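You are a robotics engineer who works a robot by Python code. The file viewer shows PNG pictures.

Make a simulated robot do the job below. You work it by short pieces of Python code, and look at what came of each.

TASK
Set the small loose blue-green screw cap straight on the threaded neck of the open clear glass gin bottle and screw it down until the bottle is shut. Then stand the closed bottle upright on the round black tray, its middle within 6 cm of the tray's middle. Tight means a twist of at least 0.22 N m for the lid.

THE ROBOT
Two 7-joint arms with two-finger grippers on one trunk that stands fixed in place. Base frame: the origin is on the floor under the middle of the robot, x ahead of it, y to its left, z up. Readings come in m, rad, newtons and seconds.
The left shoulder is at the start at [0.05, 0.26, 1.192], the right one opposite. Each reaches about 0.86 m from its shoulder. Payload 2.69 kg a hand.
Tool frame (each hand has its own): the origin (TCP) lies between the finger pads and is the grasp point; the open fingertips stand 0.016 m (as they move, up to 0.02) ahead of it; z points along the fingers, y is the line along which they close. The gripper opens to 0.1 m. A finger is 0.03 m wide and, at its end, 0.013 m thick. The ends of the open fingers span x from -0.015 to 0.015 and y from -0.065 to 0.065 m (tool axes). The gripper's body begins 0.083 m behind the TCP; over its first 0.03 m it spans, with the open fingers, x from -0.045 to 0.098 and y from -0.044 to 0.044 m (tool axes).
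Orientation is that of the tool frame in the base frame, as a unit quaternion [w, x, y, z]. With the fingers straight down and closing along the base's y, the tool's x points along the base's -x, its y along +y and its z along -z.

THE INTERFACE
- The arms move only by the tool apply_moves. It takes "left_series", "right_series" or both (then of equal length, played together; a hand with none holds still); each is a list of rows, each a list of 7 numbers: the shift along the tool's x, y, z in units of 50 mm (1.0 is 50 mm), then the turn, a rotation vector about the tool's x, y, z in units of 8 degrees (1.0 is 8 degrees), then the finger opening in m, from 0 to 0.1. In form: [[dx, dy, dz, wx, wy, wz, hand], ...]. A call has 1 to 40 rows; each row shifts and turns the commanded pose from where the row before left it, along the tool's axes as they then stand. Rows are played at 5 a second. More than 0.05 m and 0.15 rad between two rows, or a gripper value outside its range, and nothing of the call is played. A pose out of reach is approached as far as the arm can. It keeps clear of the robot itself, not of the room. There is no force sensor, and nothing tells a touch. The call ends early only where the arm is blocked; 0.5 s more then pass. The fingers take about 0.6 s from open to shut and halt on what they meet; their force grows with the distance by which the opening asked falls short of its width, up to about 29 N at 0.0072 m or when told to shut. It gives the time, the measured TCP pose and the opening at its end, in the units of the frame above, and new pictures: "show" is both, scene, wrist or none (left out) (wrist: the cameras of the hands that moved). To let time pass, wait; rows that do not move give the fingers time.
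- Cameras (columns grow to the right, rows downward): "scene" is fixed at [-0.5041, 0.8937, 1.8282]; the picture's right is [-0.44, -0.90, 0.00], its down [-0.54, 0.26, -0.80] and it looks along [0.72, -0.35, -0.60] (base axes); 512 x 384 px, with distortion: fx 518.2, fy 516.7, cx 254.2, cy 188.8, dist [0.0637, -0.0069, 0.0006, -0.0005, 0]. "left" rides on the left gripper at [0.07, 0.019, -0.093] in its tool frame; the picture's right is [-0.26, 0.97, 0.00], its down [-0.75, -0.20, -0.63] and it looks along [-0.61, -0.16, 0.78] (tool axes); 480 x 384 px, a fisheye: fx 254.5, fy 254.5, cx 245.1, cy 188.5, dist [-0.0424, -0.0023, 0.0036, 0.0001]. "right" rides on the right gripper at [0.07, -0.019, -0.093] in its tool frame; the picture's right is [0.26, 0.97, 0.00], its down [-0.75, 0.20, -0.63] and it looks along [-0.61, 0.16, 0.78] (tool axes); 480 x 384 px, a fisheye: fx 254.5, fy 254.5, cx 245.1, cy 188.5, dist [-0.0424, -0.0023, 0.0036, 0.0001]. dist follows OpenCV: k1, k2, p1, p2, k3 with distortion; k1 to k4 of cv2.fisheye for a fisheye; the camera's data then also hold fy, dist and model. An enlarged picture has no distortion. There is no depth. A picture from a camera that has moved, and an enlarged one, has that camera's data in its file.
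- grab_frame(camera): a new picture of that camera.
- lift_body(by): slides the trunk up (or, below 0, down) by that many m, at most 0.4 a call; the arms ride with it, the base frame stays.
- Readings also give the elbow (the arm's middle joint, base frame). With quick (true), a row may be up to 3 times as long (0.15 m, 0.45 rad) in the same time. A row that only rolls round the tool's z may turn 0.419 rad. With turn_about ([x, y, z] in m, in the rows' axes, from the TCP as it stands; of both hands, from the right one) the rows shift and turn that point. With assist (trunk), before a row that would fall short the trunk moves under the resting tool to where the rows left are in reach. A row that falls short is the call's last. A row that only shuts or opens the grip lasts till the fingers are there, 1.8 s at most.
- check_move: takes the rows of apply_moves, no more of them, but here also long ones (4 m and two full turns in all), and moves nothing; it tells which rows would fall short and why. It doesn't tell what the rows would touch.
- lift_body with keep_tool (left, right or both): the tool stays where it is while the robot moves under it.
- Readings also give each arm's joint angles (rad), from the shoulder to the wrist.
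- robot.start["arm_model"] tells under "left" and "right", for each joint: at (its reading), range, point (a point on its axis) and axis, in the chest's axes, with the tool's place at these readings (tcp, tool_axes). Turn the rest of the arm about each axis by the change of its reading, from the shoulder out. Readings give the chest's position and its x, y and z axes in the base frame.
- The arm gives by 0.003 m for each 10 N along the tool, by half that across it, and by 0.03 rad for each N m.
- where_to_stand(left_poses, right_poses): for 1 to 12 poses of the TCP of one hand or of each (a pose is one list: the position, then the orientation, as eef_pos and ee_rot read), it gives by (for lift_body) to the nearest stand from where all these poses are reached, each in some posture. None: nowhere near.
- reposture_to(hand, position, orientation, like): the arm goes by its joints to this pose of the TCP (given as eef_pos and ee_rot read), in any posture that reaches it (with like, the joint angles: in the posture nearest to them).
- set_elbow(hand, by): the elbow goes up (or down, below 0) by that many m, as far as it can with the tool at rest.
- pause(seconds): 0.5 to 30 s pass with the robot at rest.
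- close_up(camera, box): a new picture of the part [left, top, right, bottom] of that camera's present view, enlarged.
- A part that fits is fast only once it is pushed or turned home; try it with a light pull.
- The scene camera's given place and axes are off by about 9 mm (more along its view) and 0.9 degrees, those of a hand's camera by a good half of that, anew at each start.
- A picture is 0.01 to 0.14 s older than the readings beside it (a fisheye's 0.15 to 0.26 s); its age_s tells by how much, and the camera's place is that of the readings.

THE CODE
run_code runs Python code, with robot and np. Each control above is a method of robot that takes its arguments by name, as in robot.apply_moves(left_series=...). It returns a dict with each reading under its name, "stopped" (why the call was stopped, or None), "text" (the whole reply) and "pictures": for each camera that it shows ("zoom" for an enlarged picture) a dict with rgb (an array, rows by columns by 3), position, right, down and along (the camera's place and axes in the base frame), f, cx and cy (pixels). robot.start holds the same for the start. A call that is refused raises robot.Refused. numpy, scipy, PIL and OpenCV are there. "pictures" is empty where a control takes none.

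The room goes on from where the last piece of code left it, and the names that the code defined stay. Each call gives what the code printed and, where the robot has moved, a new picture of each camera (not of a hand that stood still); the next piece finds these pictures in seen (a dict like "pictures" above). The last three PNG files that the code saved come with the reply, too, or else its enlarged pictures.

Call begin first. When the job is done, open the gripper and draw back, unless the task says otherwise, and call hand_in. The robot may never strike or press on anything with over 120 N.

Request:
begin()

```text
The code runs in /workdir/runs/start0.
time: 0.0
left_eef_pos: [0.2573, 0.3635, 1.308]
left_ee_rot: [0.0, 0.0, 1.0, 0.001]
left_finger_gap: 0.1002
left_joint angles: [0.284, 2.182, 0.466, 1.958, -0.663, 1.929, -2.515]
left_elbow: [0.0089, 0.5237, 1.3857]
right_eef_pos: [0.3714, 0.0575, 1.2295]
right_ee_rot: [0.0, -0.001, 1.0, 0.0]
right_finger_gap: 0.1
right_joint angles: [2.058, 0.03, -1.381, 1.45, -1.1, 1.808, -1.616]
right_elbow: [0.3402, -0.2518, 1.3496]
trunk travel left (down, up): [-0.25, 0.073]
chest position: [-0.0004, -0.0002, 1.1925]
chest axes: [[1.0, -0.0002, 0.0], [0.0002, 1.0, 0.0], [0.0, 0.0, 1.0]]
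at 0 s; pictures: scene, right, left
```

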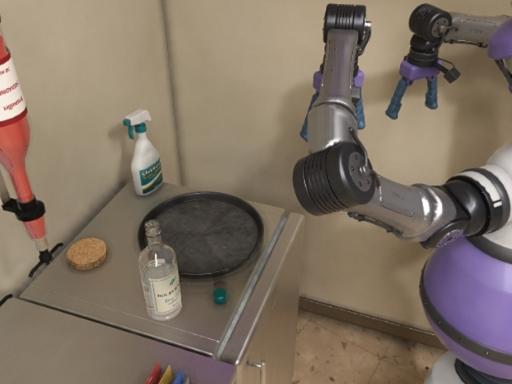

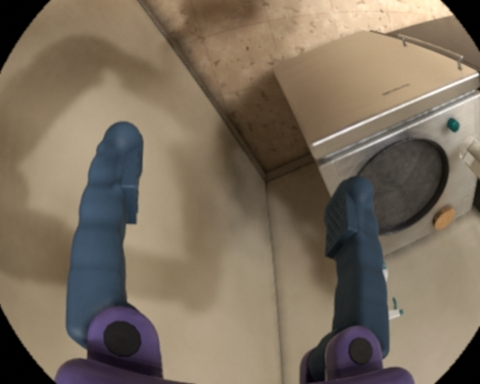

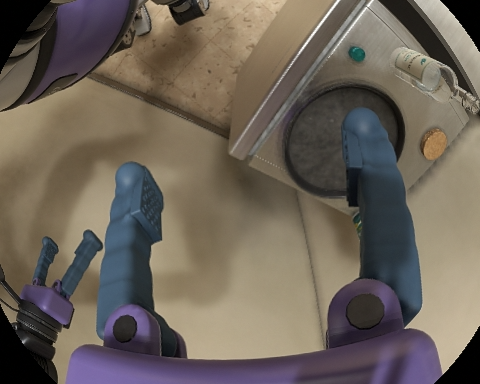

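```python
import json
s=robot.start
print(s.keys())
print(s['text'] if 'text' in s else '')
print(s['arm_model'])
for k,p in s['pictures'].items():
    print(k,{a:(b if a!='rgb' else b.shape) for a,b in p.items()})
z=robot.close_up(camera='scene',box=[110,190,270,330])
print(z['text'])
z2=robot.close_up(camera='left',box=[320,10,480,170])
z3=robot.close_up(camera='scene',box=[0,80,384,384])
```

```text
dict_keys(['stopped', 'text', 'time', 'left_eef_pos', 'left_ee_rot', 'left_finger_gap', 'left_joint angles', 'left_elbow', 'right_eef_pos', 'right_ee_rot', 'right_finger_gap', 'right_joint angles', 'right_elbow', 'trunk travel left (down, up)', 'chest position', 'chest axes', 'pictures', 'arm_model'])
time: 0.0
left_eef_pos: [0.2573, 0.3635, 1.308]
left_ee_rot: [0.0, 0.0, 1.0, 0.001]
left_finger_gap: 0.1002
left_joint angles: [0.284, 2.182, 0.466, 1.958, -0.663, 1.929, -2.515]
left_elbow: [0.0089, 0.5237, 1.3857]
right_eef_pos: [0.3714, 0.0575, 1.2295]
right_ee_rot: [0.0, -0.001, 1.0, 0.0]
right_finger_gap: 0.1
right_joint angles: [2.058, 0.03, -1.381, 1.45, -1.1, 1.808, -1.616]
right_elbow: [0.3402, -0.2518, 1.3496]
trunk travel left (down, up): [-0.25, 0.073]
chest position: [-0.0004, -0.0002, 1.1925]
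chest axes: [[1.0, -0.0002, 0.0], [0.0002, 1.0, 0.0], [0.0, 0.0, 1.0]]
{'left': {'at': [0.28362, 2.18149, 0.46635, 1.95756, -0.66392, 1.92841, -2.51537], 'range': [[-1.15192, 2.96706], [-0.40143, 2.56563], [-2.56563, 2.56563], [0.03491, 2.51327], [-2.86234, 2.86234], [-2.00713, 2.00713], [-3.00197, 3.00197]], 'point': [[0.05, 0.1914, 0.0], [0.05, 0.26, 0.0], [0.0341, 0.3411, 0.0545], [0.0121, 0.5252, 0.1937], [0.0926, 0.4823, 0.2445], [0.2578, 0.3631, 0.3209], [0.2579, 0.3631, 0.2659]], 'axis': [[0.0, -1.0, 0.0], [0.96, 0.0, 0.2799], [0.1605, -0.8193, -0.5505], [0.6364, 0.5122, -0.5767], [-0.7593, 0.5478, -0.3514], [0.5851, 0.811, 0.0002], [-0.0012, 0.0007, 1.0]], 'slides': [False, False, False, False, False, False, False], 'tcp': [0.2581, 0.363, 0.1159], 'tool_axes': [[-1.0, -0.0012, -0.0012], [-0.0012, 1.0, -0.0007], [0.0012, -0.0007, -1.0]]}, 'right': {'at': [2.05687, 0.0295, -1.38021, 1.45002, -1.09886, 1.80834, -1.61565], 'range': [[-1.15192, 2.96706], [-0.40143, 2.56563], [-2.56563, 2.56563], [0.03491, 2.51327], [-2.86234, 2.86234], [-2.00713, 2.00713], [-3.00197, 3.00197]], 'point': [[0.05, -0.1914, 0.0], [0.05, -0.26, 0.0], [0.1375, -0.2629, 0.0462], [0.3404, -0.2501, 0.1577], [0.3626, -0.1536, 0.1907], [0.3722, 0.0576, 0.242], [0.3722, 0.0576, 0.187]], 'axis': [[0.0, -1.0, 0.0], [0.4672, 0.0, -0.8842], [0.8838, -0.0294, 0.467], [-0.4636, -0.1893, 0.8656], [0.044, 0.9708, 0.2359], [-0.999, 0.0452, 0.0], [0.0001, 0.0005, -1.0]], 'slides': [False, False, False, False, False, False, False], 'tcp': [0.3722, 0.0577, 0.037], 'tool_axes': [[-1.0, 0.0004, -0.0001], [0.0004, 1.0, 0.0005], [0.0001, 0.0005, -1.0]]}}
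scene {'position': array([-0.5041,  0.8937,  1.8282]), 'right': array([-0.4395, -0.8983,  0.    ]), 'down': array([-0.537 ,  0.2627, -0.8017]), 'along': array([ 0.7201, -0.3523, -0.5978]), 'f': 518.2, 'cx': 254.2, 'cy': 188.8, 'fy': 516.7, 'dist': array([ 0.0637, -0.0069,  0.0006, -0.0005,  0.    ]), 'model': 'radial', 'age_s': 0.037, 'rgb': (384, 512, 3)}
right {'position': array([0.3007, 0.0409, 1.3211]), 'right': array([-0.2581,  0.9661,  0.0011]), 'down': array([0.7503, 0.1997, 0.6302]), 'along': array([ 0.6086,  0.1635, -0.7764]), 'f': 254.5, 'cx': 245.1, 'cy': 188.5, 'fy': 254.5, 'dist': array([-0.0424, -0.0023,  0.0036,  0.0001]), 'model': 'fisheye', 'age_s': 0.164, 'rgb': (384, 480, 3)}
left {'position': array([0.1886, 0.3826, 1.402 ]), 'right': array([ 2.569e-01,  9.664e-01, -6.000e-04]), 'down': array([ 0.751 , -0.1992,  0.6295]), 'along': array([ 0.6083, -0.1622, -0.777 ]), 'f': 254.5, 'cx': 245.1, 'cy': 188.5, 'fy': 254.5, 'dist': array([-0.0424, -0.0023,  0.0036,  0.0001]), 'model': 'fisheye', 'age_s': 0.216, 'rgb': (384, 480, 3)}
2.75 times; it has an f, cx and cy of its own
at 0 s; pictures: 002_zoom.png, 003_zoom.png, 004_zoom.png
```

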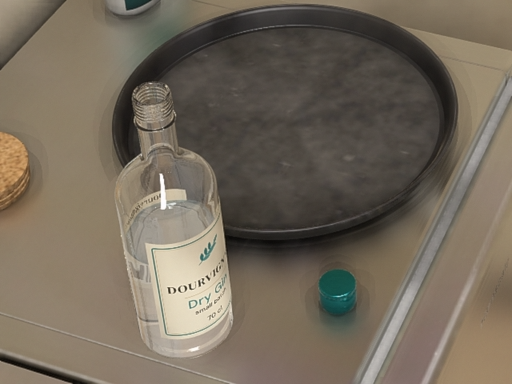

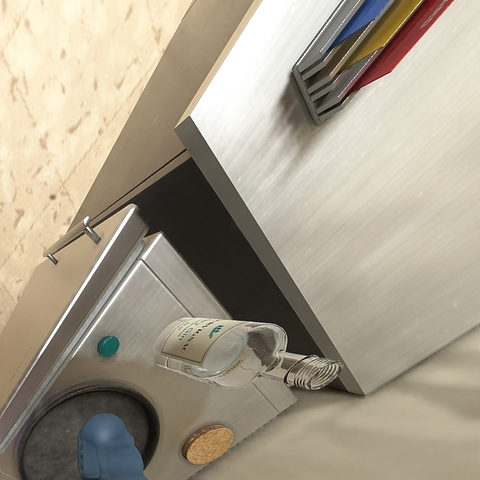

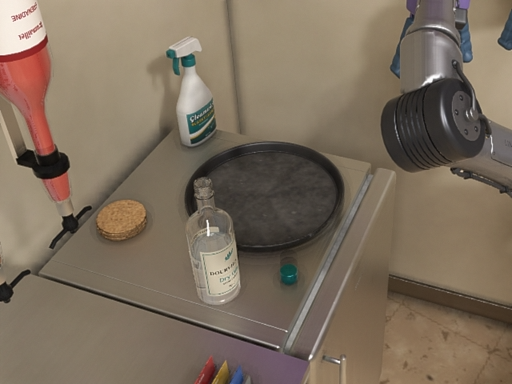

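```python
import cv2
from PIL import Image
from scipy.spatial.transform import Rotation as Rot
np.set_printoptions(precision=4,suppress=True)
def ray(p,u,v):
    K=np.array([[p['f'],0,p['cx']],[0,p.get('fy',p['f']),p['cy']],[0,0,1.]])
    pt=np.array([[[u,v]]],float)
    m=p.get('model')
    if m=='fisheye':
        x,y=cv2.fisheye.undistortPoints(pt,K,np.array(p['dist'],float))[0,0]
    elif m=='radial' and p.get('dist') is not None:
        x,y=cv2.undistortPoints(pt,K,np.array(p['dist'],float))[0,0]
    else:
        x=(u-p['cx'])/p['f'];y=(v-p['cy'])/p.get('fy',p['f'])
    d=x*np.array(p['right'])+y*np.array(p['down'])+np.array(p['along'])
    return np.array(p['position'],float),d/np.linalg.norm(d)
def proj(p,P):
    P=np.atleast_2d(np.array(P,float))-np.array(p['position'])
    C=np.stack([P@np.array(p['right']),P@np.array(p['down']),P@np.array(p['along'])],1)
    K=np.array([[p['f'],0,p['cx']],[0,p.get('fy',p['f']),p['cy']],[0,0,1.]])
    m=p.get('model')
    if m=='fisheye':
        r=np.hypot(C[:,0],C[:,1]);th=np.arctan2(r,C[:,2]);k=p['dist']
        td=th*(1+k[0]*th**2+k[1]*th**4+k[2]*th**6+k[3]*th**8)
        return np.stack([K[0,0]*td*C[:,0]/r+K[0,2],K[1,1]*td*C[:,1]/r+K[1,2]],1)
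    elif m=='radial' and p.get('dist') is not None:
        return cv2.projectPoints(C,np.zeros(3),np.zeros(3),K,np.array(p['dist'],float))[0][:,0]
    return np.stack([K[0,0]*C[:,0]/C[:,2]+K[0,2],K[1,1]*C[:,1]/C[:,2]+K[1,2]],1)
def tri(*rays):
    A=np.zeros((3,3));b=np.zeros(3)
    for o,d in rays:
        M=np.eye(3)-np.outer(d,d);A+=M;b+=M@o
    X=np.linalg.solve(A,b)
    return X,[float(np.linalg.norm(np.cross(X-o,d))) for o,d in rays]
def onz(r,z):
    o,d=r;return o+d*(z-o[2])/d[2]
S0=s['pictures']
Z1=z['pictures']['zoom'];Z2=z2['pictures']['zoom'];Z3=z3['pictures']['zoom']
print({a:b for a,b in Z2.items() if a!='rgb'})
print('cap top',tri(ray(Z1,338,282),ray(Z2,111,346),ray(S0['right'],454,125)))
print('cap top',tri(ray(Z1,338,282),ray(Z2,111,346)))
print('neck top',tri(ray(Z1,151,93),ray(Z2,326,375)))
print('cork',tri(ray(Z3,121,216),ray(Z2,210,444),ray(S0['right'],446,218)))
print('tray',tri(ray(Z1,285,122),ray(S0['left'],345,140),ray(S0['right'],400,185)))
for k in S0: Image.fromarray(S0[k]['rgb']).resize((S0[k]['rgb'].shape[1]*2,768),Image.LANCZOS).save(f's0_{k}.png')
```

```text
{'position': array([0.1886, 0.3826, 1.402 ]), 'right': array([ 0.2569,  0.9664, -0.0006]), 'down': array([ 0.751 , -0.1992,  0.6295]), 'along': array([ 0.6083, -0.1622, -0.777 ]), 'f': 232.0, 'cx': -17.7, 'cy': 497.3, 'age_s': 0.216}
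cap top (array([0.3093, 0.597 , 0.8715]), [0.00825228059917795, 0.010865438360588725, 0.008911692721890272])
cap top (array([0.2977, 0.5972, 0.8866]), [0.005303298935631697, 0.005303298935631629])
neck top (array([0.3339, 0.7236, 1.1234]), [0.00350854605609854, 0.003508546056098419])
cork (array([0.591 , 0.8518, 0.8745]), [0.003806647369506298, 0.011210024961614424, 0.008707019587053501])
tray (array([0.541 , 0.5519, 0.8508]), [0.004979458830821941, 0.011258853048129257, 0.00748200046924666])
at 0 s; pictures: s0_scene.png, s0_right.png, s0_left.png
```

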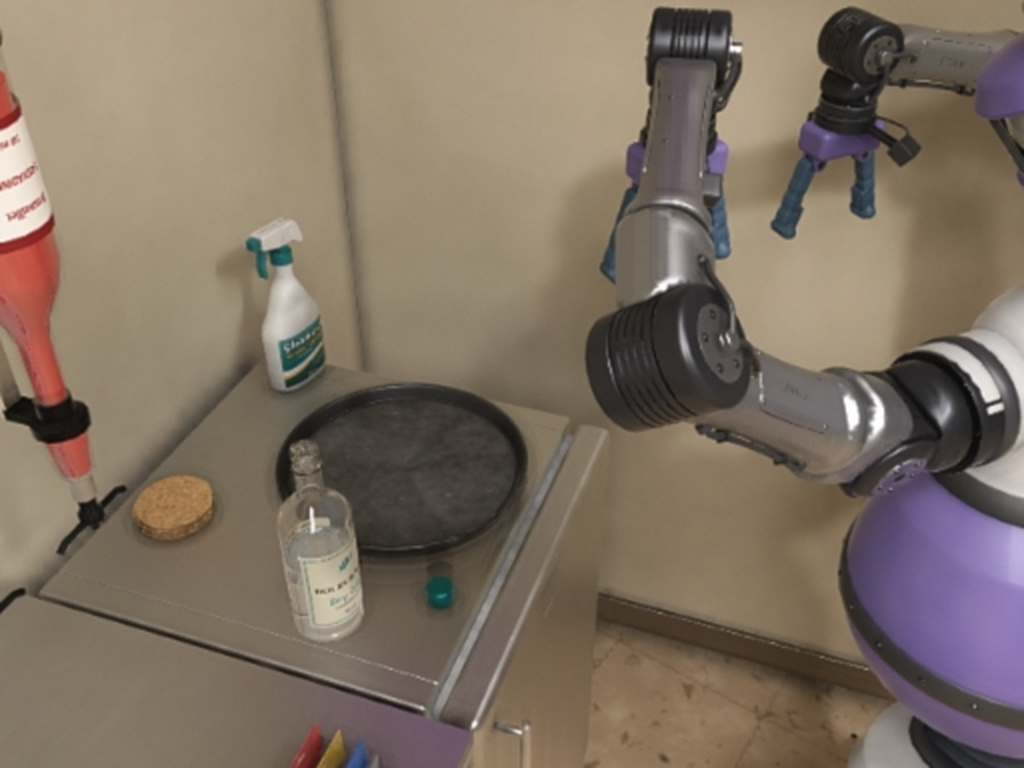

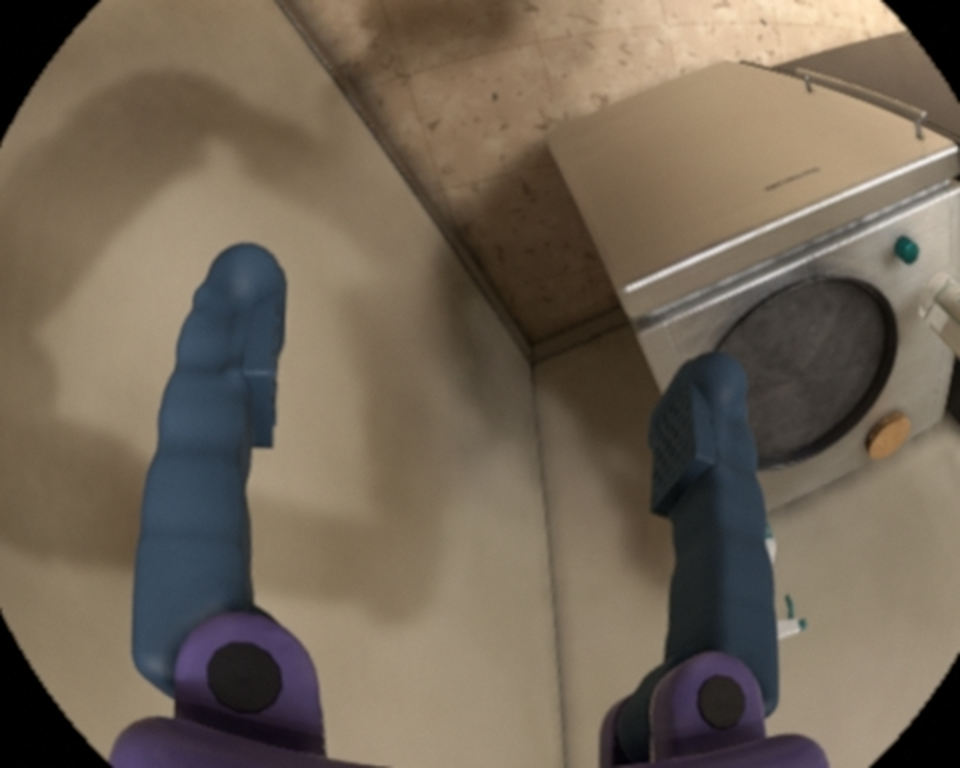

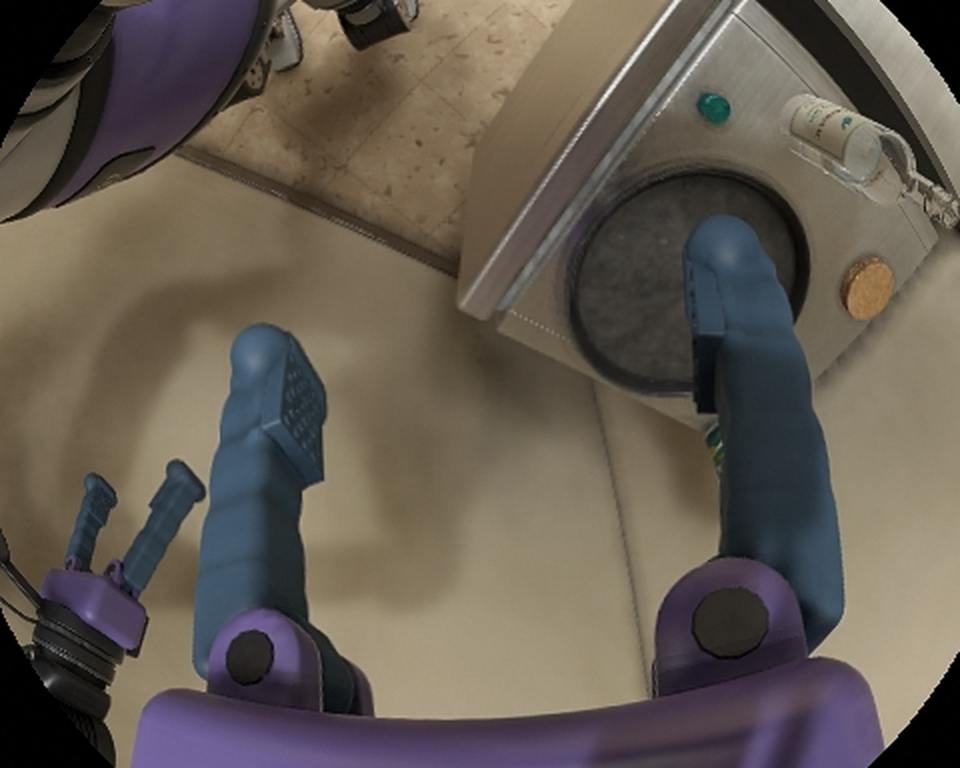

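```python
R_=S0['right'];L_=S0['left'];C_=S0['scene']
for n,(p,u,v,zz) in dict(wallA=(R_,140,0,0.0),wallB=(R_,266,181,0.0),wallC=(R_,307,166,0),wl1=(L_,90,79,0),wl2=(L_,227,138,0),ws1=(C_,300,310,0),ws2=(C_,440,346,0),
   fr1=(C_,304,215,.85),fr2=(C_,238,362,.85),fr3=(C_,20,297,.85),fr4=(C_,133,179,.85),fl1=(L_,230,154,.85),fl2=(L_,468,120,.85),fl3=(L_,370,4,.85),spray=(C_,148,188,.85)).items():
    print(n,onz(ray(p,u,v),zz))
for zz in (1.0,1.1,1.2,1.3): print('optic',zz,onz(ray(C_,45,257),zz),onz(ray(C_,5,90),zz+0.25))
print(robot.check_move(left_series=[[0,0,0,0,0,0,0.1]])['text'])
```

```text
wallA [ 0.2757 -0.5202  0.    ]
wallB [1.24  0.435 0.   ]
wallC [1.0556 0.6536 0.    ]
wl1 [ 0.1773 -0.6266 -0.    ]
wl2 [0.8681 0.085  0.    ]
ws1 [0.7907 0.032  0.    ]
ws2 [ 0.3756 -0.3959  0.    ]
fr1 [0.4929 0.2421 0.85  ]
fr2 [0.124  0.6254 0.85  ]
fr3 [0.5279 1.0238 0.85  ]
fr4 [0.8939 0.6453 0.85  ]
fl1 [0.5022 0.2593 0.85  ]
fl2 [0.5309 1.0303 0.85  ]
fl3 [0.1878 0.6658 0.85  ]
spray [0.8254 0.6163 0.85  ]
optic 1.0 [0.4693 0.9413 1.    ] [0.8276 0.9237 1.25  ]
optic 1.1 [0.3518 0.9356 1.1   ] [0.5973 0.9185 1.35  ]
optic 1.2 [0.2342 0.9298 1.2   ] [0.3669 0.9133 1.45  ]
optic 1.3 [0.1167 0.9241 1.3   ] [0.1366 0.9081 1.55  ]
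every row is in reach
at 0 s; pictures: scene
```

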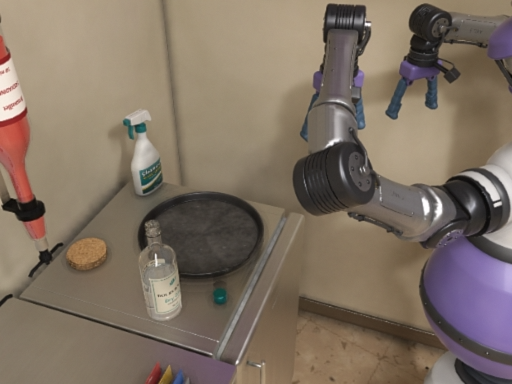

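```python
ST={'r':s}
def q2R(q): return Rot.from_quat([q[1],q[2],q[3],q[0]]).as_matrix()
def R2q(R):
    q=Rot.from_matrix(R).as_quat();return [float(q[3]),float(q[0]),float(q[1]),float(q[2])]
def upd(r):
    if 'left_eef_pos' in r: ST['r']=r
    return r
def pose(h): 
    r=ST['r'];return np.array(r[h+'_eef_pos'],float),q2R(r[h+'_ee_rot'])
def Rdown(yaw):
    return Rot.from_euler('z',yaw,degrees=True).as_matrix()@np.diag([-1.,1,-1])
CMD={h:pose(h) for h in('left','right')}
GRIP={'left':0.1,'right':0.1}
def mkrows(p0,R0,p1,R1,g,step=0.03,astep=0.12,n=None):
    rv=Rot.from_matrix(R0.T@R1).as_rotvec()
    if n is None: n=max(1,int(np.ceil(np.linalg.norm(p1-p0)/step)),int(np.ceil(np.linalg.norm(rv)/astep)))
    rows=[];R=R0.copy()
    for i in range(n):
        d=R.T@(p1-p0)/n
        rows.append([float(x) for x in list(d/0.05)+list(np.degrees(rv/n)/8)]+[float(g)])
        R=R@Rot.from_rotvec(rv/n).as_matrix()
    return rows
def status(h,r=None):
    r=r or ST['r'];p,R=pose(h);pc,Rc=CMD[h]
    print(h,'t',r['time'],'pos',p,'err_mm',(p-pc)*1000,'rot_err_deg',np.degrees(Rot.from_matrix(R@Rc.T).as_rotvec()),'gap',r[h+'_finger_gap'],'q',r[h+'_joint angles'],'elbow',r[h+'_elbow'],'stopped',r['stopped'])
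def go(h,p1=None,R1=None,g=None,step=0.03,astep=0.12,show='none',check=True,quiet=False,n=None):
    p0,R0=CMD[h]
    p1=p0 if p1 is None else np.array(p1,float);R1=R0 if R1 is None else R1
    g=GRIP[h] if g is None else g
    rows=mkrows(p0,R0,p1,R1,g,step,astep,n)
    for i in range(0,len(rows),40):
        part=rows[i:i+40]
        if check:
            t=robot.check_move(**{h+'_series':part})['text']
            if 'every row is in reach' not in t: raise RuntimeError(t)
        r=upd(robot.apply_moves(**{h+'_series':part},show=show))
        if r['stopped']:
            print(r['text']);CMD[h]=pose(h);GRIP[h]=g;raise RuntimeError('stopped '+str(r['stopped']))
    CMD[h]=(p1,R1);GRIP[h]=g
    if not quiet: status(h)
    return r
def save(p,name,sc=2):
    a=p['rgb'];Image.fromarray(a).resize((int(a.shape[1]*sc),int(a.shape[0]*sc)),Image.LANCZOS).save(name)
def frame(c):
    return robot.grab_frame(camera=c)['pictures'][c]
def zoom(c,box):
    return robot.close_up(camera=c,box=[int(round(b)) for b in box])['pictures']['zoom']
AM=s['arm_model']
def fk(h,q,chest=np.array([0,0,1.1925]),pts=False):
    m=AM[h];T=np.eye(4);P=[]
    for i in range(7):
        a=np.array(m['axis'][i]);a/=np.linalg.norm(a);c=np.array(m['point'][i])
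        P.append((T@np.r_[c,1])[:3]+chest)
        Ri=Rot.from_rotvec(a*(q[i]-m['at'][i])).as_matrix()
        Ti=np.eye(4);Ti[:3,:3]=Ri;Ti[:3,3]=c-Ri@c;T=T@Ti
    p=(T@np.r_[m['tcp'],1])[:3]+chest;R=T[:3,:3]@np.array(m['tool_axes']).T
    return (p,R,np.array(P)) if pts else (p,R)
print(fk('left',s['left_joint angles'],pts=True))
r=go('left',[0.28,0.50,1.28],Rdown(60))
A1=frame('left');save(A1,'a1.png')
```

```text
(array([0.2578, 0.3629, 1.3084]), array([[-1.    , -0.0013,  0.0001],
       [-0.0013,  1.    , -0.0003],
       [-0.0001, -0.0003, -1.    ]]), array([[0.05  , 0.1914, 1.1925],
       [0.05  , 0.26  , 1.1925],
       [0.0341, 0.3411, 1.247 ],
       [0.012 , 0.5251, 1.3863],
       [0.0925, 0.4822, 1.4371],
       [0.2577, 0.3629, 1.5134],
       [0.2578, 0.363 , 1.4584]]))
left t 2.3 pos [0.2789 0.4982 1.281 ] err_mm [-1.1 -1.8  1. ] rot_err_deg [0.     0.     0.4139] gap 0.1002 q [0.457, 2.3, -0.115, 1.766, -0.824, 1.812, -2.018] elbow [-0.0279, 0.5071, 1.3955] stopped None
at 2 s; pictures: scene, left, a1.png
```

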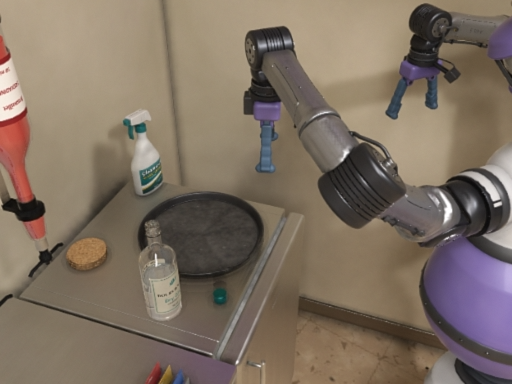

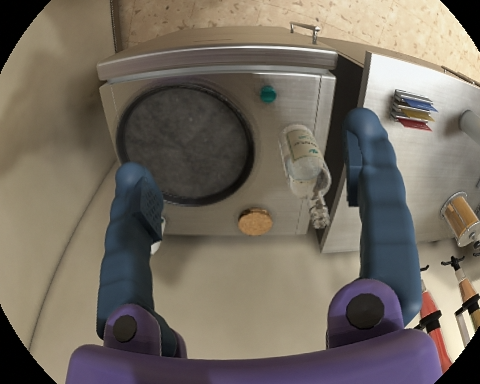

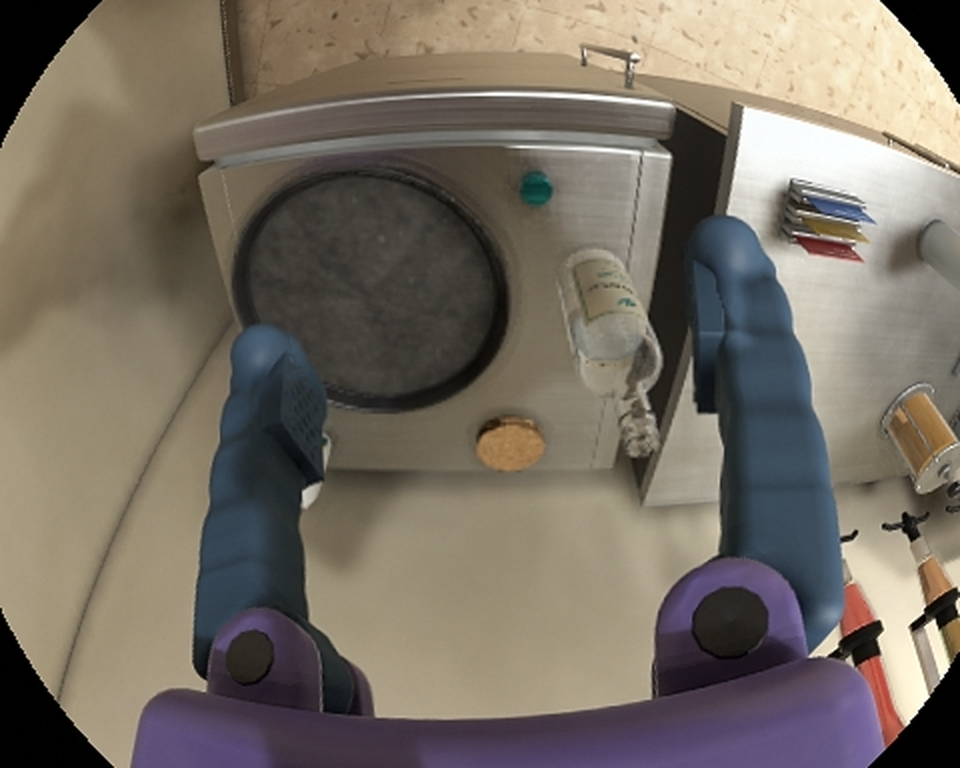

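```python
print('table front corner',tri(ray(A1,372,53),ray(Z2,190,115),ray(C_,236,367)))
print('table back corner',tri(ray(A1,323,252),ray(Z2,363,395),ray(C_,12,298)))
print('optic tip',tri(ray(A1,421,268),ray(C_,45,257)))
print('optic collar',tri(ray(A1,431,318),ray(C_,30,208)))
zc1=zoom('left',[228,55,308,135]);zn1=zoom('left',[278,170,358,250]);zs=zoom('scene',[110,205,200,272])
save(zc1,'zc1.png',1.5);save(zn1,'zn1.png',1.5);save(zs,'zs.png',1.5)
```

```text
table front corner (array([0.0802, 0.6528, 0.9107]), [0.0052729648333925344, 0.00790105009598036, 0.0042481349829700124])
table back corner (array([0.4807, 1.0366, 0.9309]), [0.006319597371059128, 0.017158005505520636, 0.023392673152687903])
optic tip (array([0.2411, 0.9287, 1.1869]), [0.005793259306658055, 0.005793259306658283])
optic collar (array([0.255 , 0.9286, 1.2881]), [0.0034896067077414303, 0.003489606707741729])
at 2 s; pictures: zc1.png, zn1.png, zs.png
```

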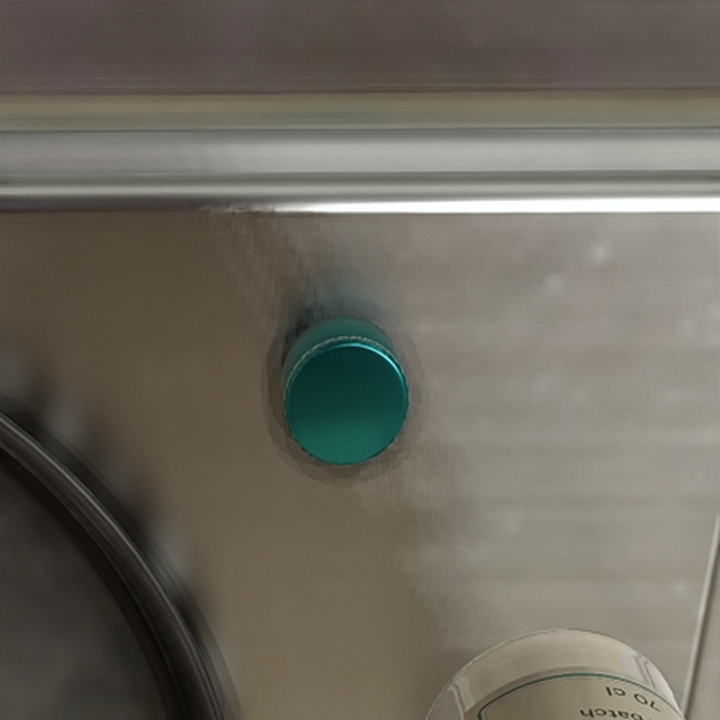

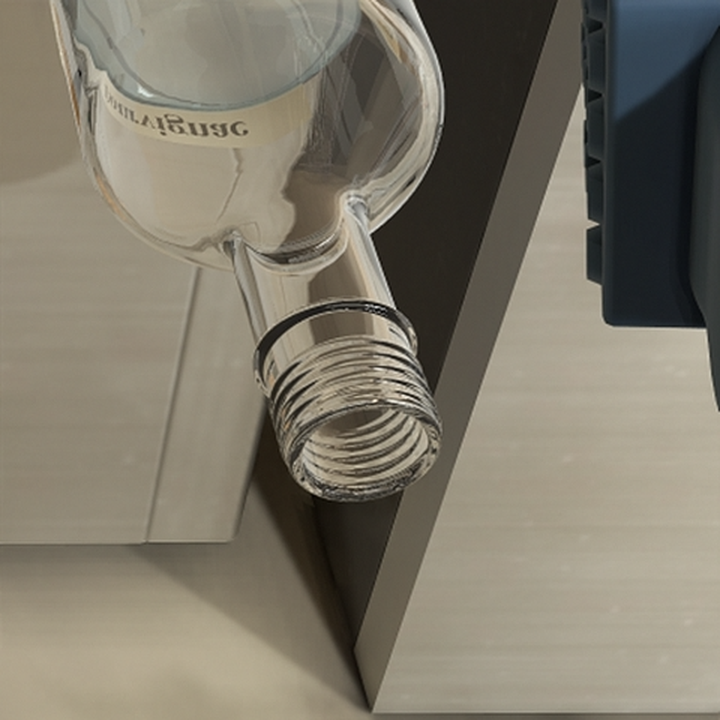

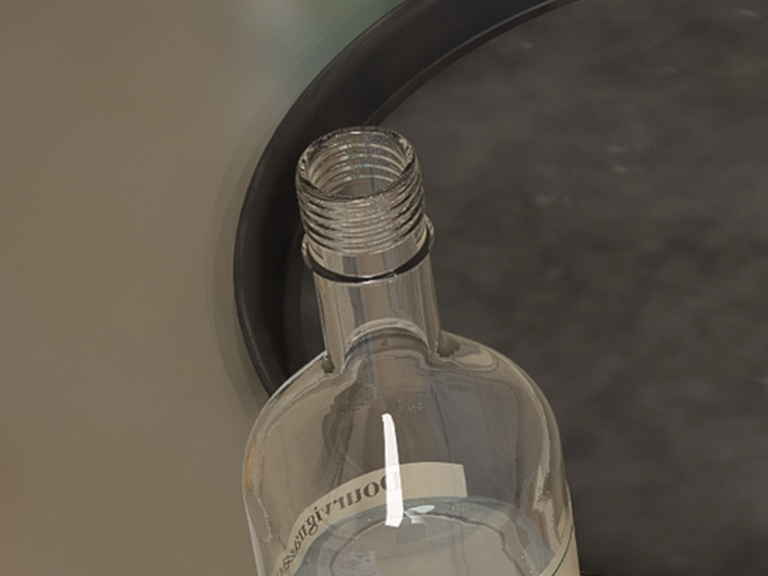

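```python
CAP=np.array([0.305,0.597,0.875]);NECK=np.array([0.334,0.72,1.123])
VIEWS=[dict(pose=pose('left'),full=A1,cap=zc1,neck=zn1)]
def zoom_at(c,full,P,half=40):
    u,v=proj(full,P)[0];H,W=full['rgb'].shape[:2]
    u=min(max(u,half),W-half);v=min(max(v,half),H-half)
    return zoom(c,[u-half,v-half,u+half,v+half])
def view():
    robot.pause(seconds=0.5)
    f=frame('left')
    d=dict(pose=pose('left'),full=f,cap=zoom_at('left',f,CAP),neck=zoom_at('left',f,NECK))
    VIEWS.append(d);return d
def montage(ims,name,cols=2):
    ims=[i['rgb'] if isinstance(i,dict) else i for i in ims]
    h=max(i.shape[0] for i in ims);w=max(i.shape[1] for i in ims);rows=(len(ims)+cols-1)//cols
    M=np.zeros((rows*h,cols*w,3),np.uint8)
    for k,i in enumerate(ims): M[(k//cols)*h:(k//cols)*h+i.shape[0],(k%cols)*w:(k%cols)*w+i.shape[1]]=i
    Image.fromarray(M).save(name)
go('left',[0.32,0.66,1.21],Rdown(60));a=view()
go('left',[0.32,0.68,1.21],Rdown(140));b=view()
montage([a['cap'],a['neck'],b['cap'],b['neck']],'m1.png')
montage([a['full'],b['full']],'m2.png')
```

```text
left t 4.0 pos [0.3198 0.6592 1.2096] err_mm [-0.2 -0.8 -0.4] rot_err_deg [-0.313   0.0839  0.2572] gap 0.1002 q [0.271, 2.079, -0.216, 1.351, -1.103, 1.754, -2.393] elbow [0.0245, 0.5504, 1.3463] stopped None
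left t 7.3 pos [0.3205 0.6785 1.2103] err_mm [ 0.5 -1.5  0.3] rot_err_deg [-0.2545 -0.0293  0.3764] gap 0.1002 q [0.147, 2.22, -0.353, 1.269, -0.908, 1.621, -1.143] elbow [0.0422, 0.5249, 1.3866] stopped None
at 8 s; pictures: scene, left, m1.png, m2.png
```

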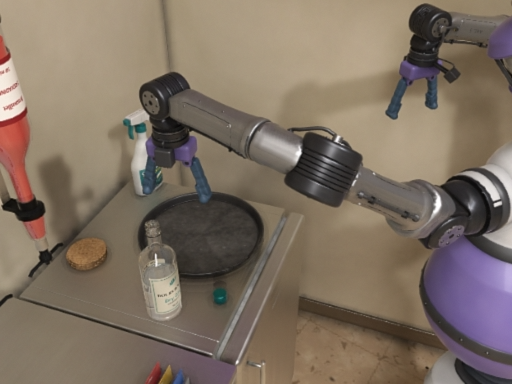

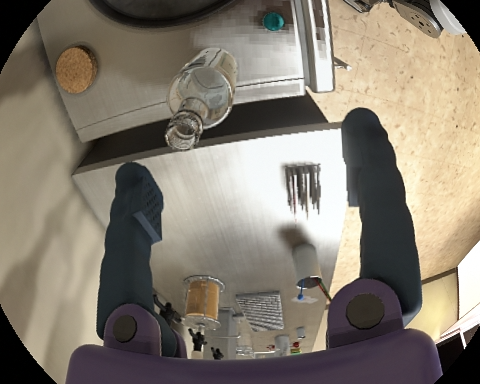

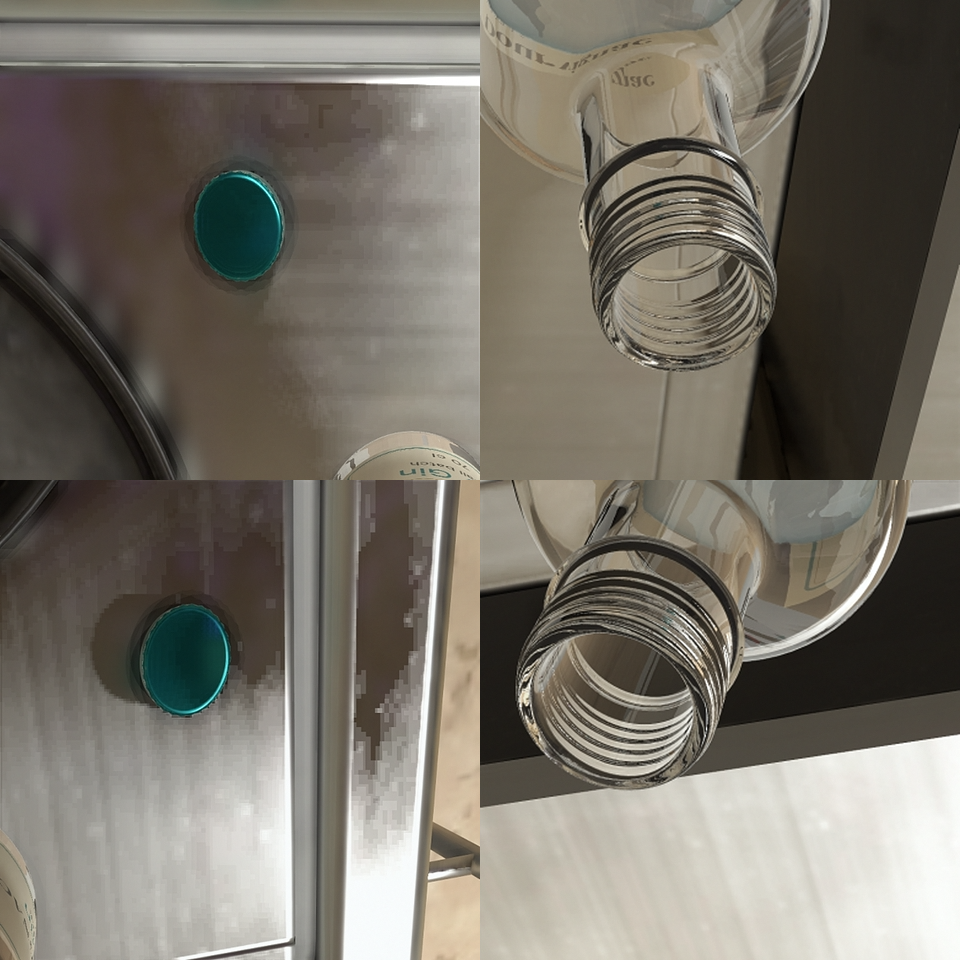

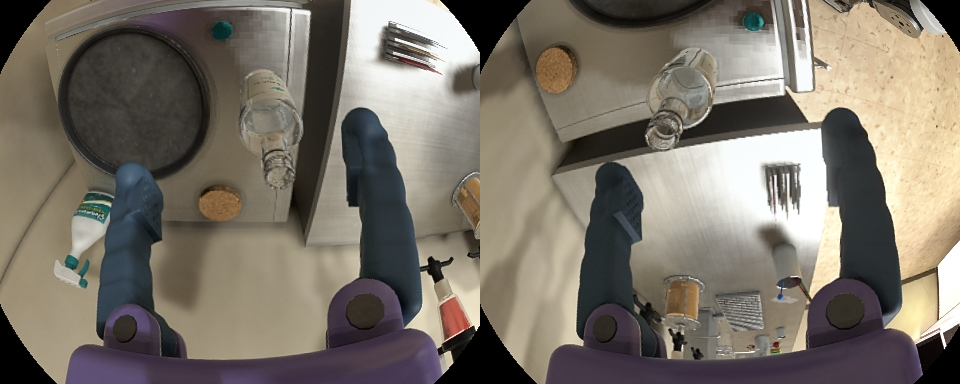

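```python
go('left',[0.325,0.70,1.19],Rdown(225));c=view()
go('left',[0.325,0.70,1.19],Rdown(310));d=view()
montage([c['cap'],c['neck'],d['cap'],d['neck']],'m1.png')
montage([c['full'],d['full']],'m2.png')
```

```text
left t 10.8 pos [0.325  0.6979 1.1896] err_mm [ 0.  -2.1 -0.4] rot_err_deg [-0.3177 -0.1316  0.178 ] gap 0.1002 q [-0.035, 2.354, -0.536, 1.21, -0.632, 1.456, 0.152] elbow [0.0776, 0.5025, 1.4171] stopped None
left t 14.3 pos [0.3253 0.7004 1.1891] err_mm [ 0.3  0.4 -0.9] rot_err_deg [-0.1039  0.0484  0.2016] gap 0.1002 q [-0.035, 2.361, -0.552, 1.216, -0.623, 1.443, 1.63] elbow [0.0747, 0.5001, 1.4162] stopped None
at 15 s; pictures: scene, left, m1.png, m2.png
```

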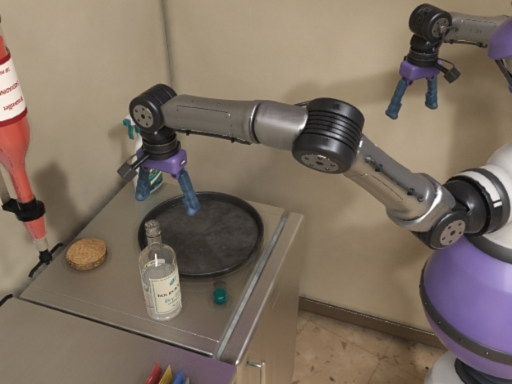

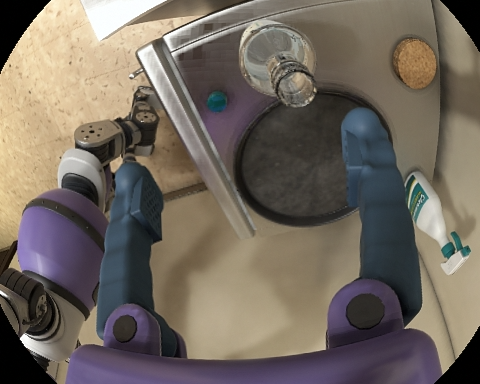

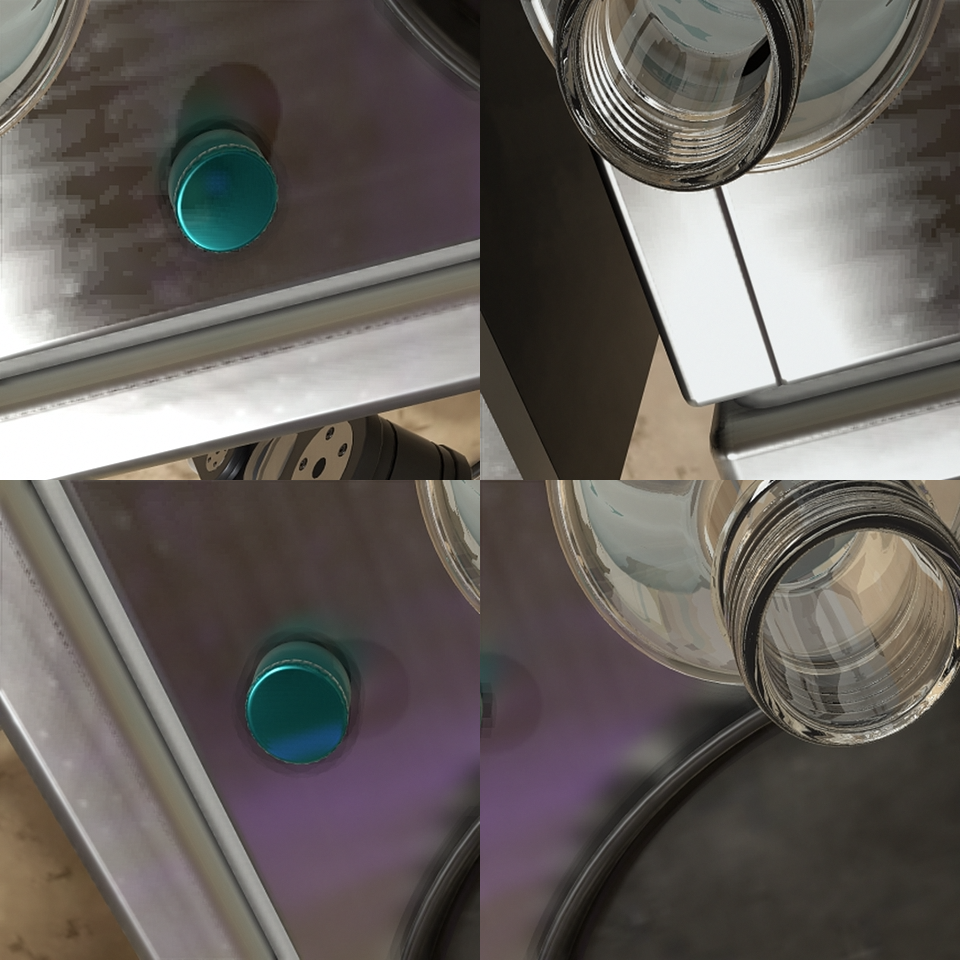

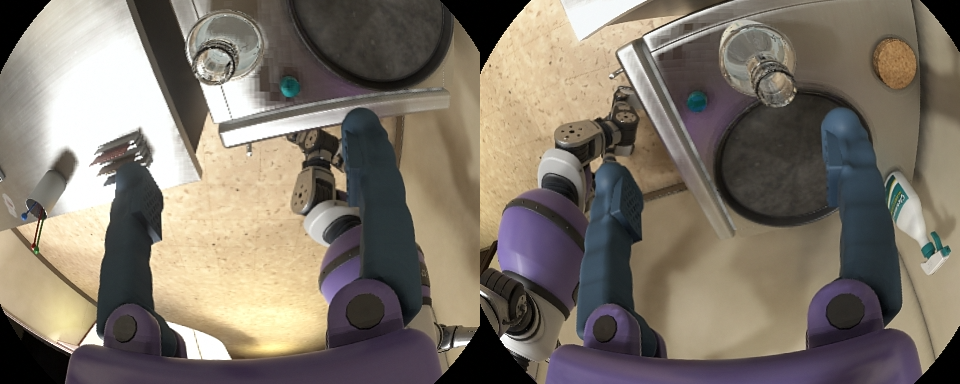

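```python
from scipy.optimize import least_squares
def corr(p,x):
    # x: camera-frame translation(3), rotvec(3)
    Rc=np.stack([p['right'],p['down'],p['along']],1);U,_,Vt=np.linalg.svd(Rc);Rc=U@Vt
    q=dict(p);q['position']=np.array(p['position'])+Rc@x[:3]
    Rn=Rc@Rot.from_rotvec(x[3:6]).as_matrix();q['right'],q['down'],q['along']=Rn.T
    return q
OBS=[(VIEWS[0]['cap'],0,(230.5,269)),(VIEWS[0]['neck'],1,(244,302)),
(VIEWS[1]['cap'],0,(238,226)),(VIEWS[1]['neck'],1,(205,301)),
(VIEWS[2]['cap'],0,(187,179)),(VIEWS[2]['neck'],1,(133,224)),
(VIEWS[3]['cap'],0,(226,201)),(VIEWS[3]['neck'],1,(197,68)),
(VIEWS[4]['cap'],0,(297,234)),(VIEWS[4]['neck'],1,(377,147)),
(Z2,0,(110,346)),(Z2,1,(326,375))]
def res(x):
    r=[]
    for p,k,uv in OBS:
        X=x[6+3*k:9+3*k];o,d=ray(corr(p,x[:6]),*uv)
        w=1.0 if p is not Z2 else 0.3
        dist=np.linalg.norm(X-o)
        r+=list(w*np.cross(X-o,d)/np.hypot(0.0004,0.0012*dist))
    r+=list(x[:3]/0.004)+list(x[3:6]/0.007)
    return np.array(r)
sol=least_squares(res,np.r_[np.zeros(6),CAP,NECK]);x=sol.x
print(x,'\n',res(x)[:-6].reshape(-1,3));print(np.sqrt(np.diag(np.linalg.inv(sol.jac.T@sol.jac))))
XL=x[:6];CAP=x[6:9];NECK=x[9:12]
def circ(c,r,n=90,R=np.eye(3)):
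    t=np.linspace(0,2*np.pi,n);return np.array(c)+np.stack([r*np.cos(t),r*np.sin(t),0*t],1)@R.T
def over(p,curves,X=None,sc=1):
    q=corr(p,X) if X is not None else p
    im=cv2.resize(p['rgb'],None,fx=sc,fy=sc,interpolation=cv2.INTER_CUBIC).copy()
    cols=[(255,0,0),(255,255,0),(0,255,0),(255,0,255),(0,128,255),(255,128,0)]
    for i,c in enumerate(curves):
        uv=(proj(q,c)+0.5)*sc-0.5
        for u,v in uv:
            if abs(u)<5000 and abs(v)<5000: cv2.circle(im,(int(round(u)),int(round(v))),1,cols[i%6],-1)
    return im
montage([over(v['neck'],[circ(NECK,0.014,40),circ(NECK,0.0115,40)],XL) for v in VIEWS[1:]],'m1.png')
montage([over(v['cap'],[circ(CAP,0.016,30),circ(CAP-[0,0,0.022],0.016,30)],XL) for v in VIEWS[1:]],'m2.png')
```

```text
[ 0.0014  0.0021  0.0018 -0.0137 -0.0065  0.0065  0.3164  0.6028  0.8737
  0.3475  0.7329  1.1192] 
 [[ 0.7798 -0.2153  0.0707]
 [ 0.6063  1.3668  1.7827]
 [-0.7302 -1.2767 -0.0523]
 [-0.9492 -2.8935 -2.3028]
 [-2.0757 -0.0614  0.2075]
 [-1.6038  0.0826  0.1481]
 [ 0.8879  1.8526 -0.7376]
 [-0.7457  2.6598  0.1775]
 [ 1.3558 -0.4119  0.2306]
 [ 2.7841 -0.7335  1.019 ]
 [-0.1871  0.0399 -0.0276]
 [-0.379  -0.6115 -0.9649]]
[0.0005 0.0026 0.0031 0.0022 0.0021 0.0023 0.0003 0.0005 0.0047 0.0003
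 0.0004 0.0041]
at 15 s; pictures: m1.png, m2.png
```

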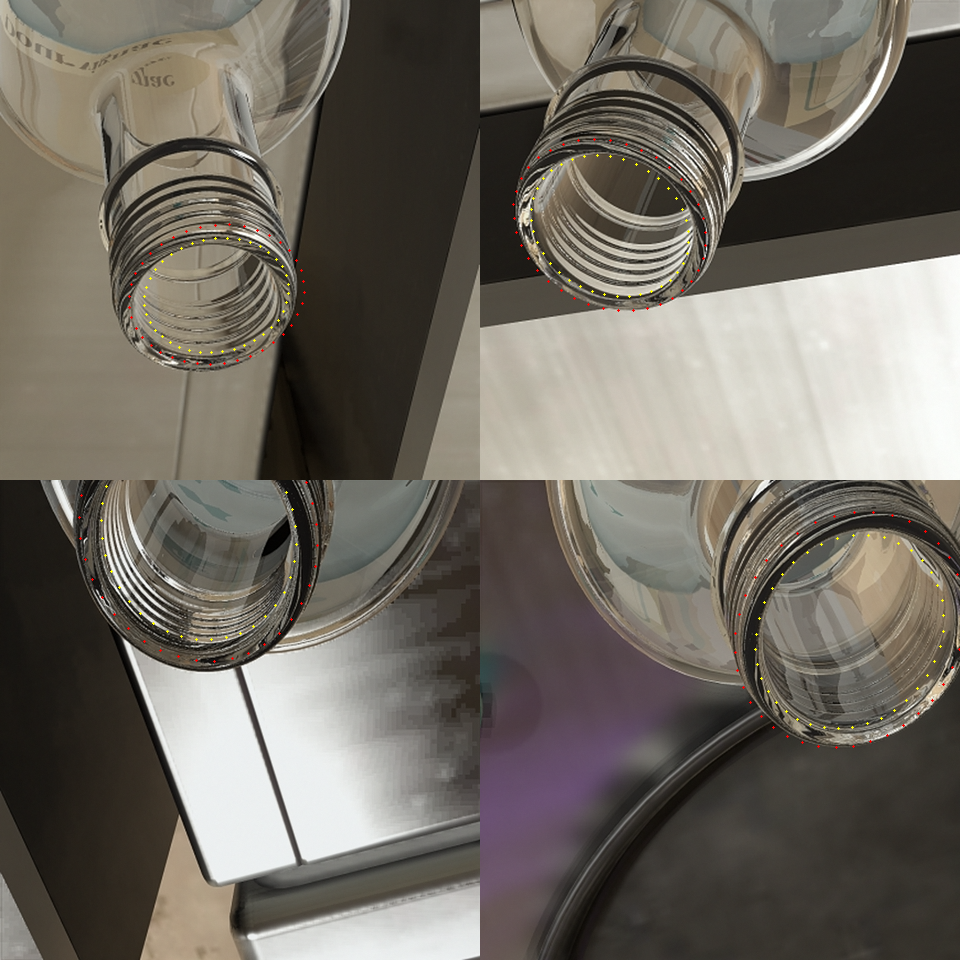

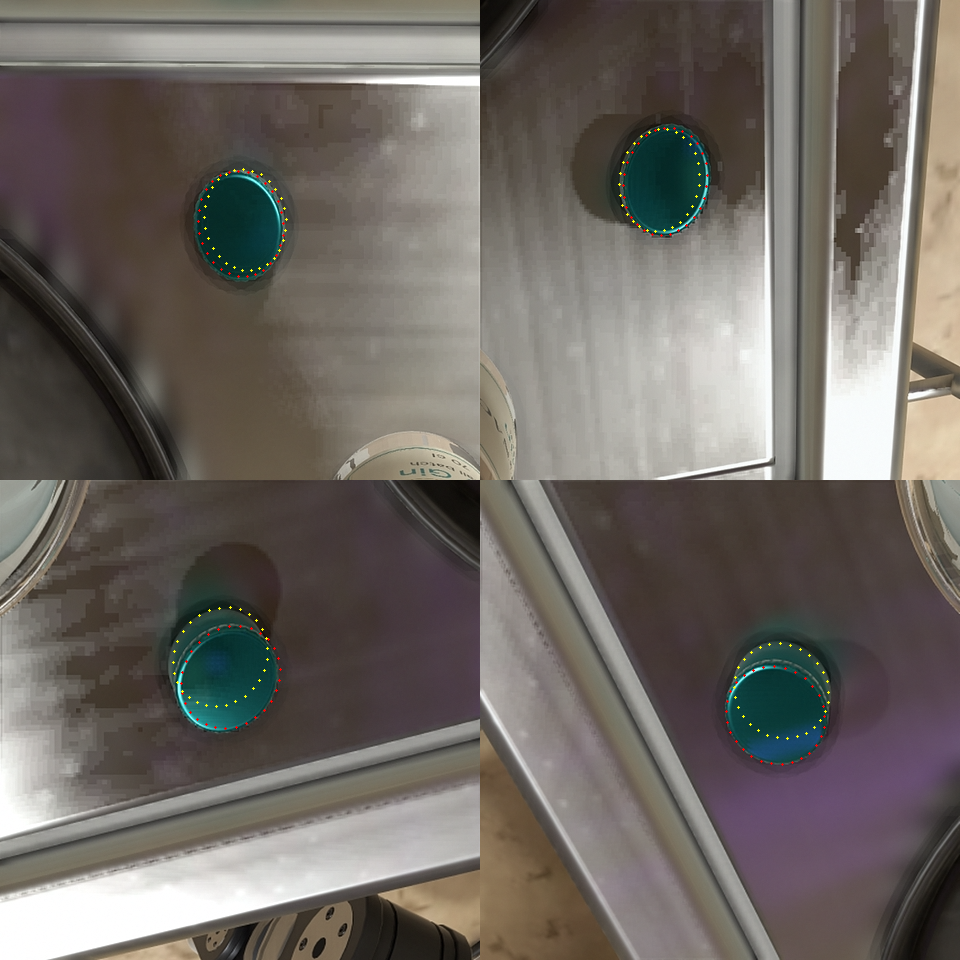

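```python
go('left',[0.316,0.62,1.21],Rdown(195),quiet=True)
go('left',[CAP[0],CAP[1]-0.01,1.19],Rdown(77))
go('left',[CAP[0],CAP[1]-0.005,1.05],g=0.07)
e=view()
go('left',[CAP[0],CAP[1],0.94],step=0.02)
f=view()
montage([over(e['cap'],[circ(CAP,0.0165,30),circ(CAP-[0,0,0.024],0.0165,30)],XL),over(f['cap'],[circ(CAP,0.0165,30),circ(CAP-[0,0,0.024],0.0165,30)],XL),e['full'],f['full']],'m1.png')
zs=zoom('scene',[140,200,300,320]);save(zs,'zs.png',1.5)
```

```text
left t 22.5 pos [0.3154 0.5926 1.1904] err_mm [-0.9743 -0.2132  0.4   ] rot_err_deg [-0.1081 -0.2324  0.248 ] gap 0.1002 q [0.468, 2.018, -0.262, 1.644, -1.145, 1.768, -1.84] elbow [0.0066, 0.5575, 1.3225] stopped None
left t 24.0 pos [0.3176 0.5956 1.052 ] err_mm [ 1.2257 -2.2132  2.    ] rot_err_deg [-0.1081 -0.2324  0.248 ] gap 0.07 q [0.595, 1.958, -0.7, 1.803, -1.271, 1.433, -1.819] elbow [0.0005, 0.5697, 1.2947] stopped None
left t 26.0 pos [0.3161 0.5994 0.941 ] err_mm [-0.2743 -3.4132  1.    ] rot_err_deg [-0.1794 -0.1427  0.248 ] gap 0.07 q [0.525, 1.871, -0.913, 1.81, -1.384, 1.159, -1.798] elbow [0.0163, 0.5804, 1.2688] stopped None
at 27 s; pictures: scene, left, m1.png, zs.png
```

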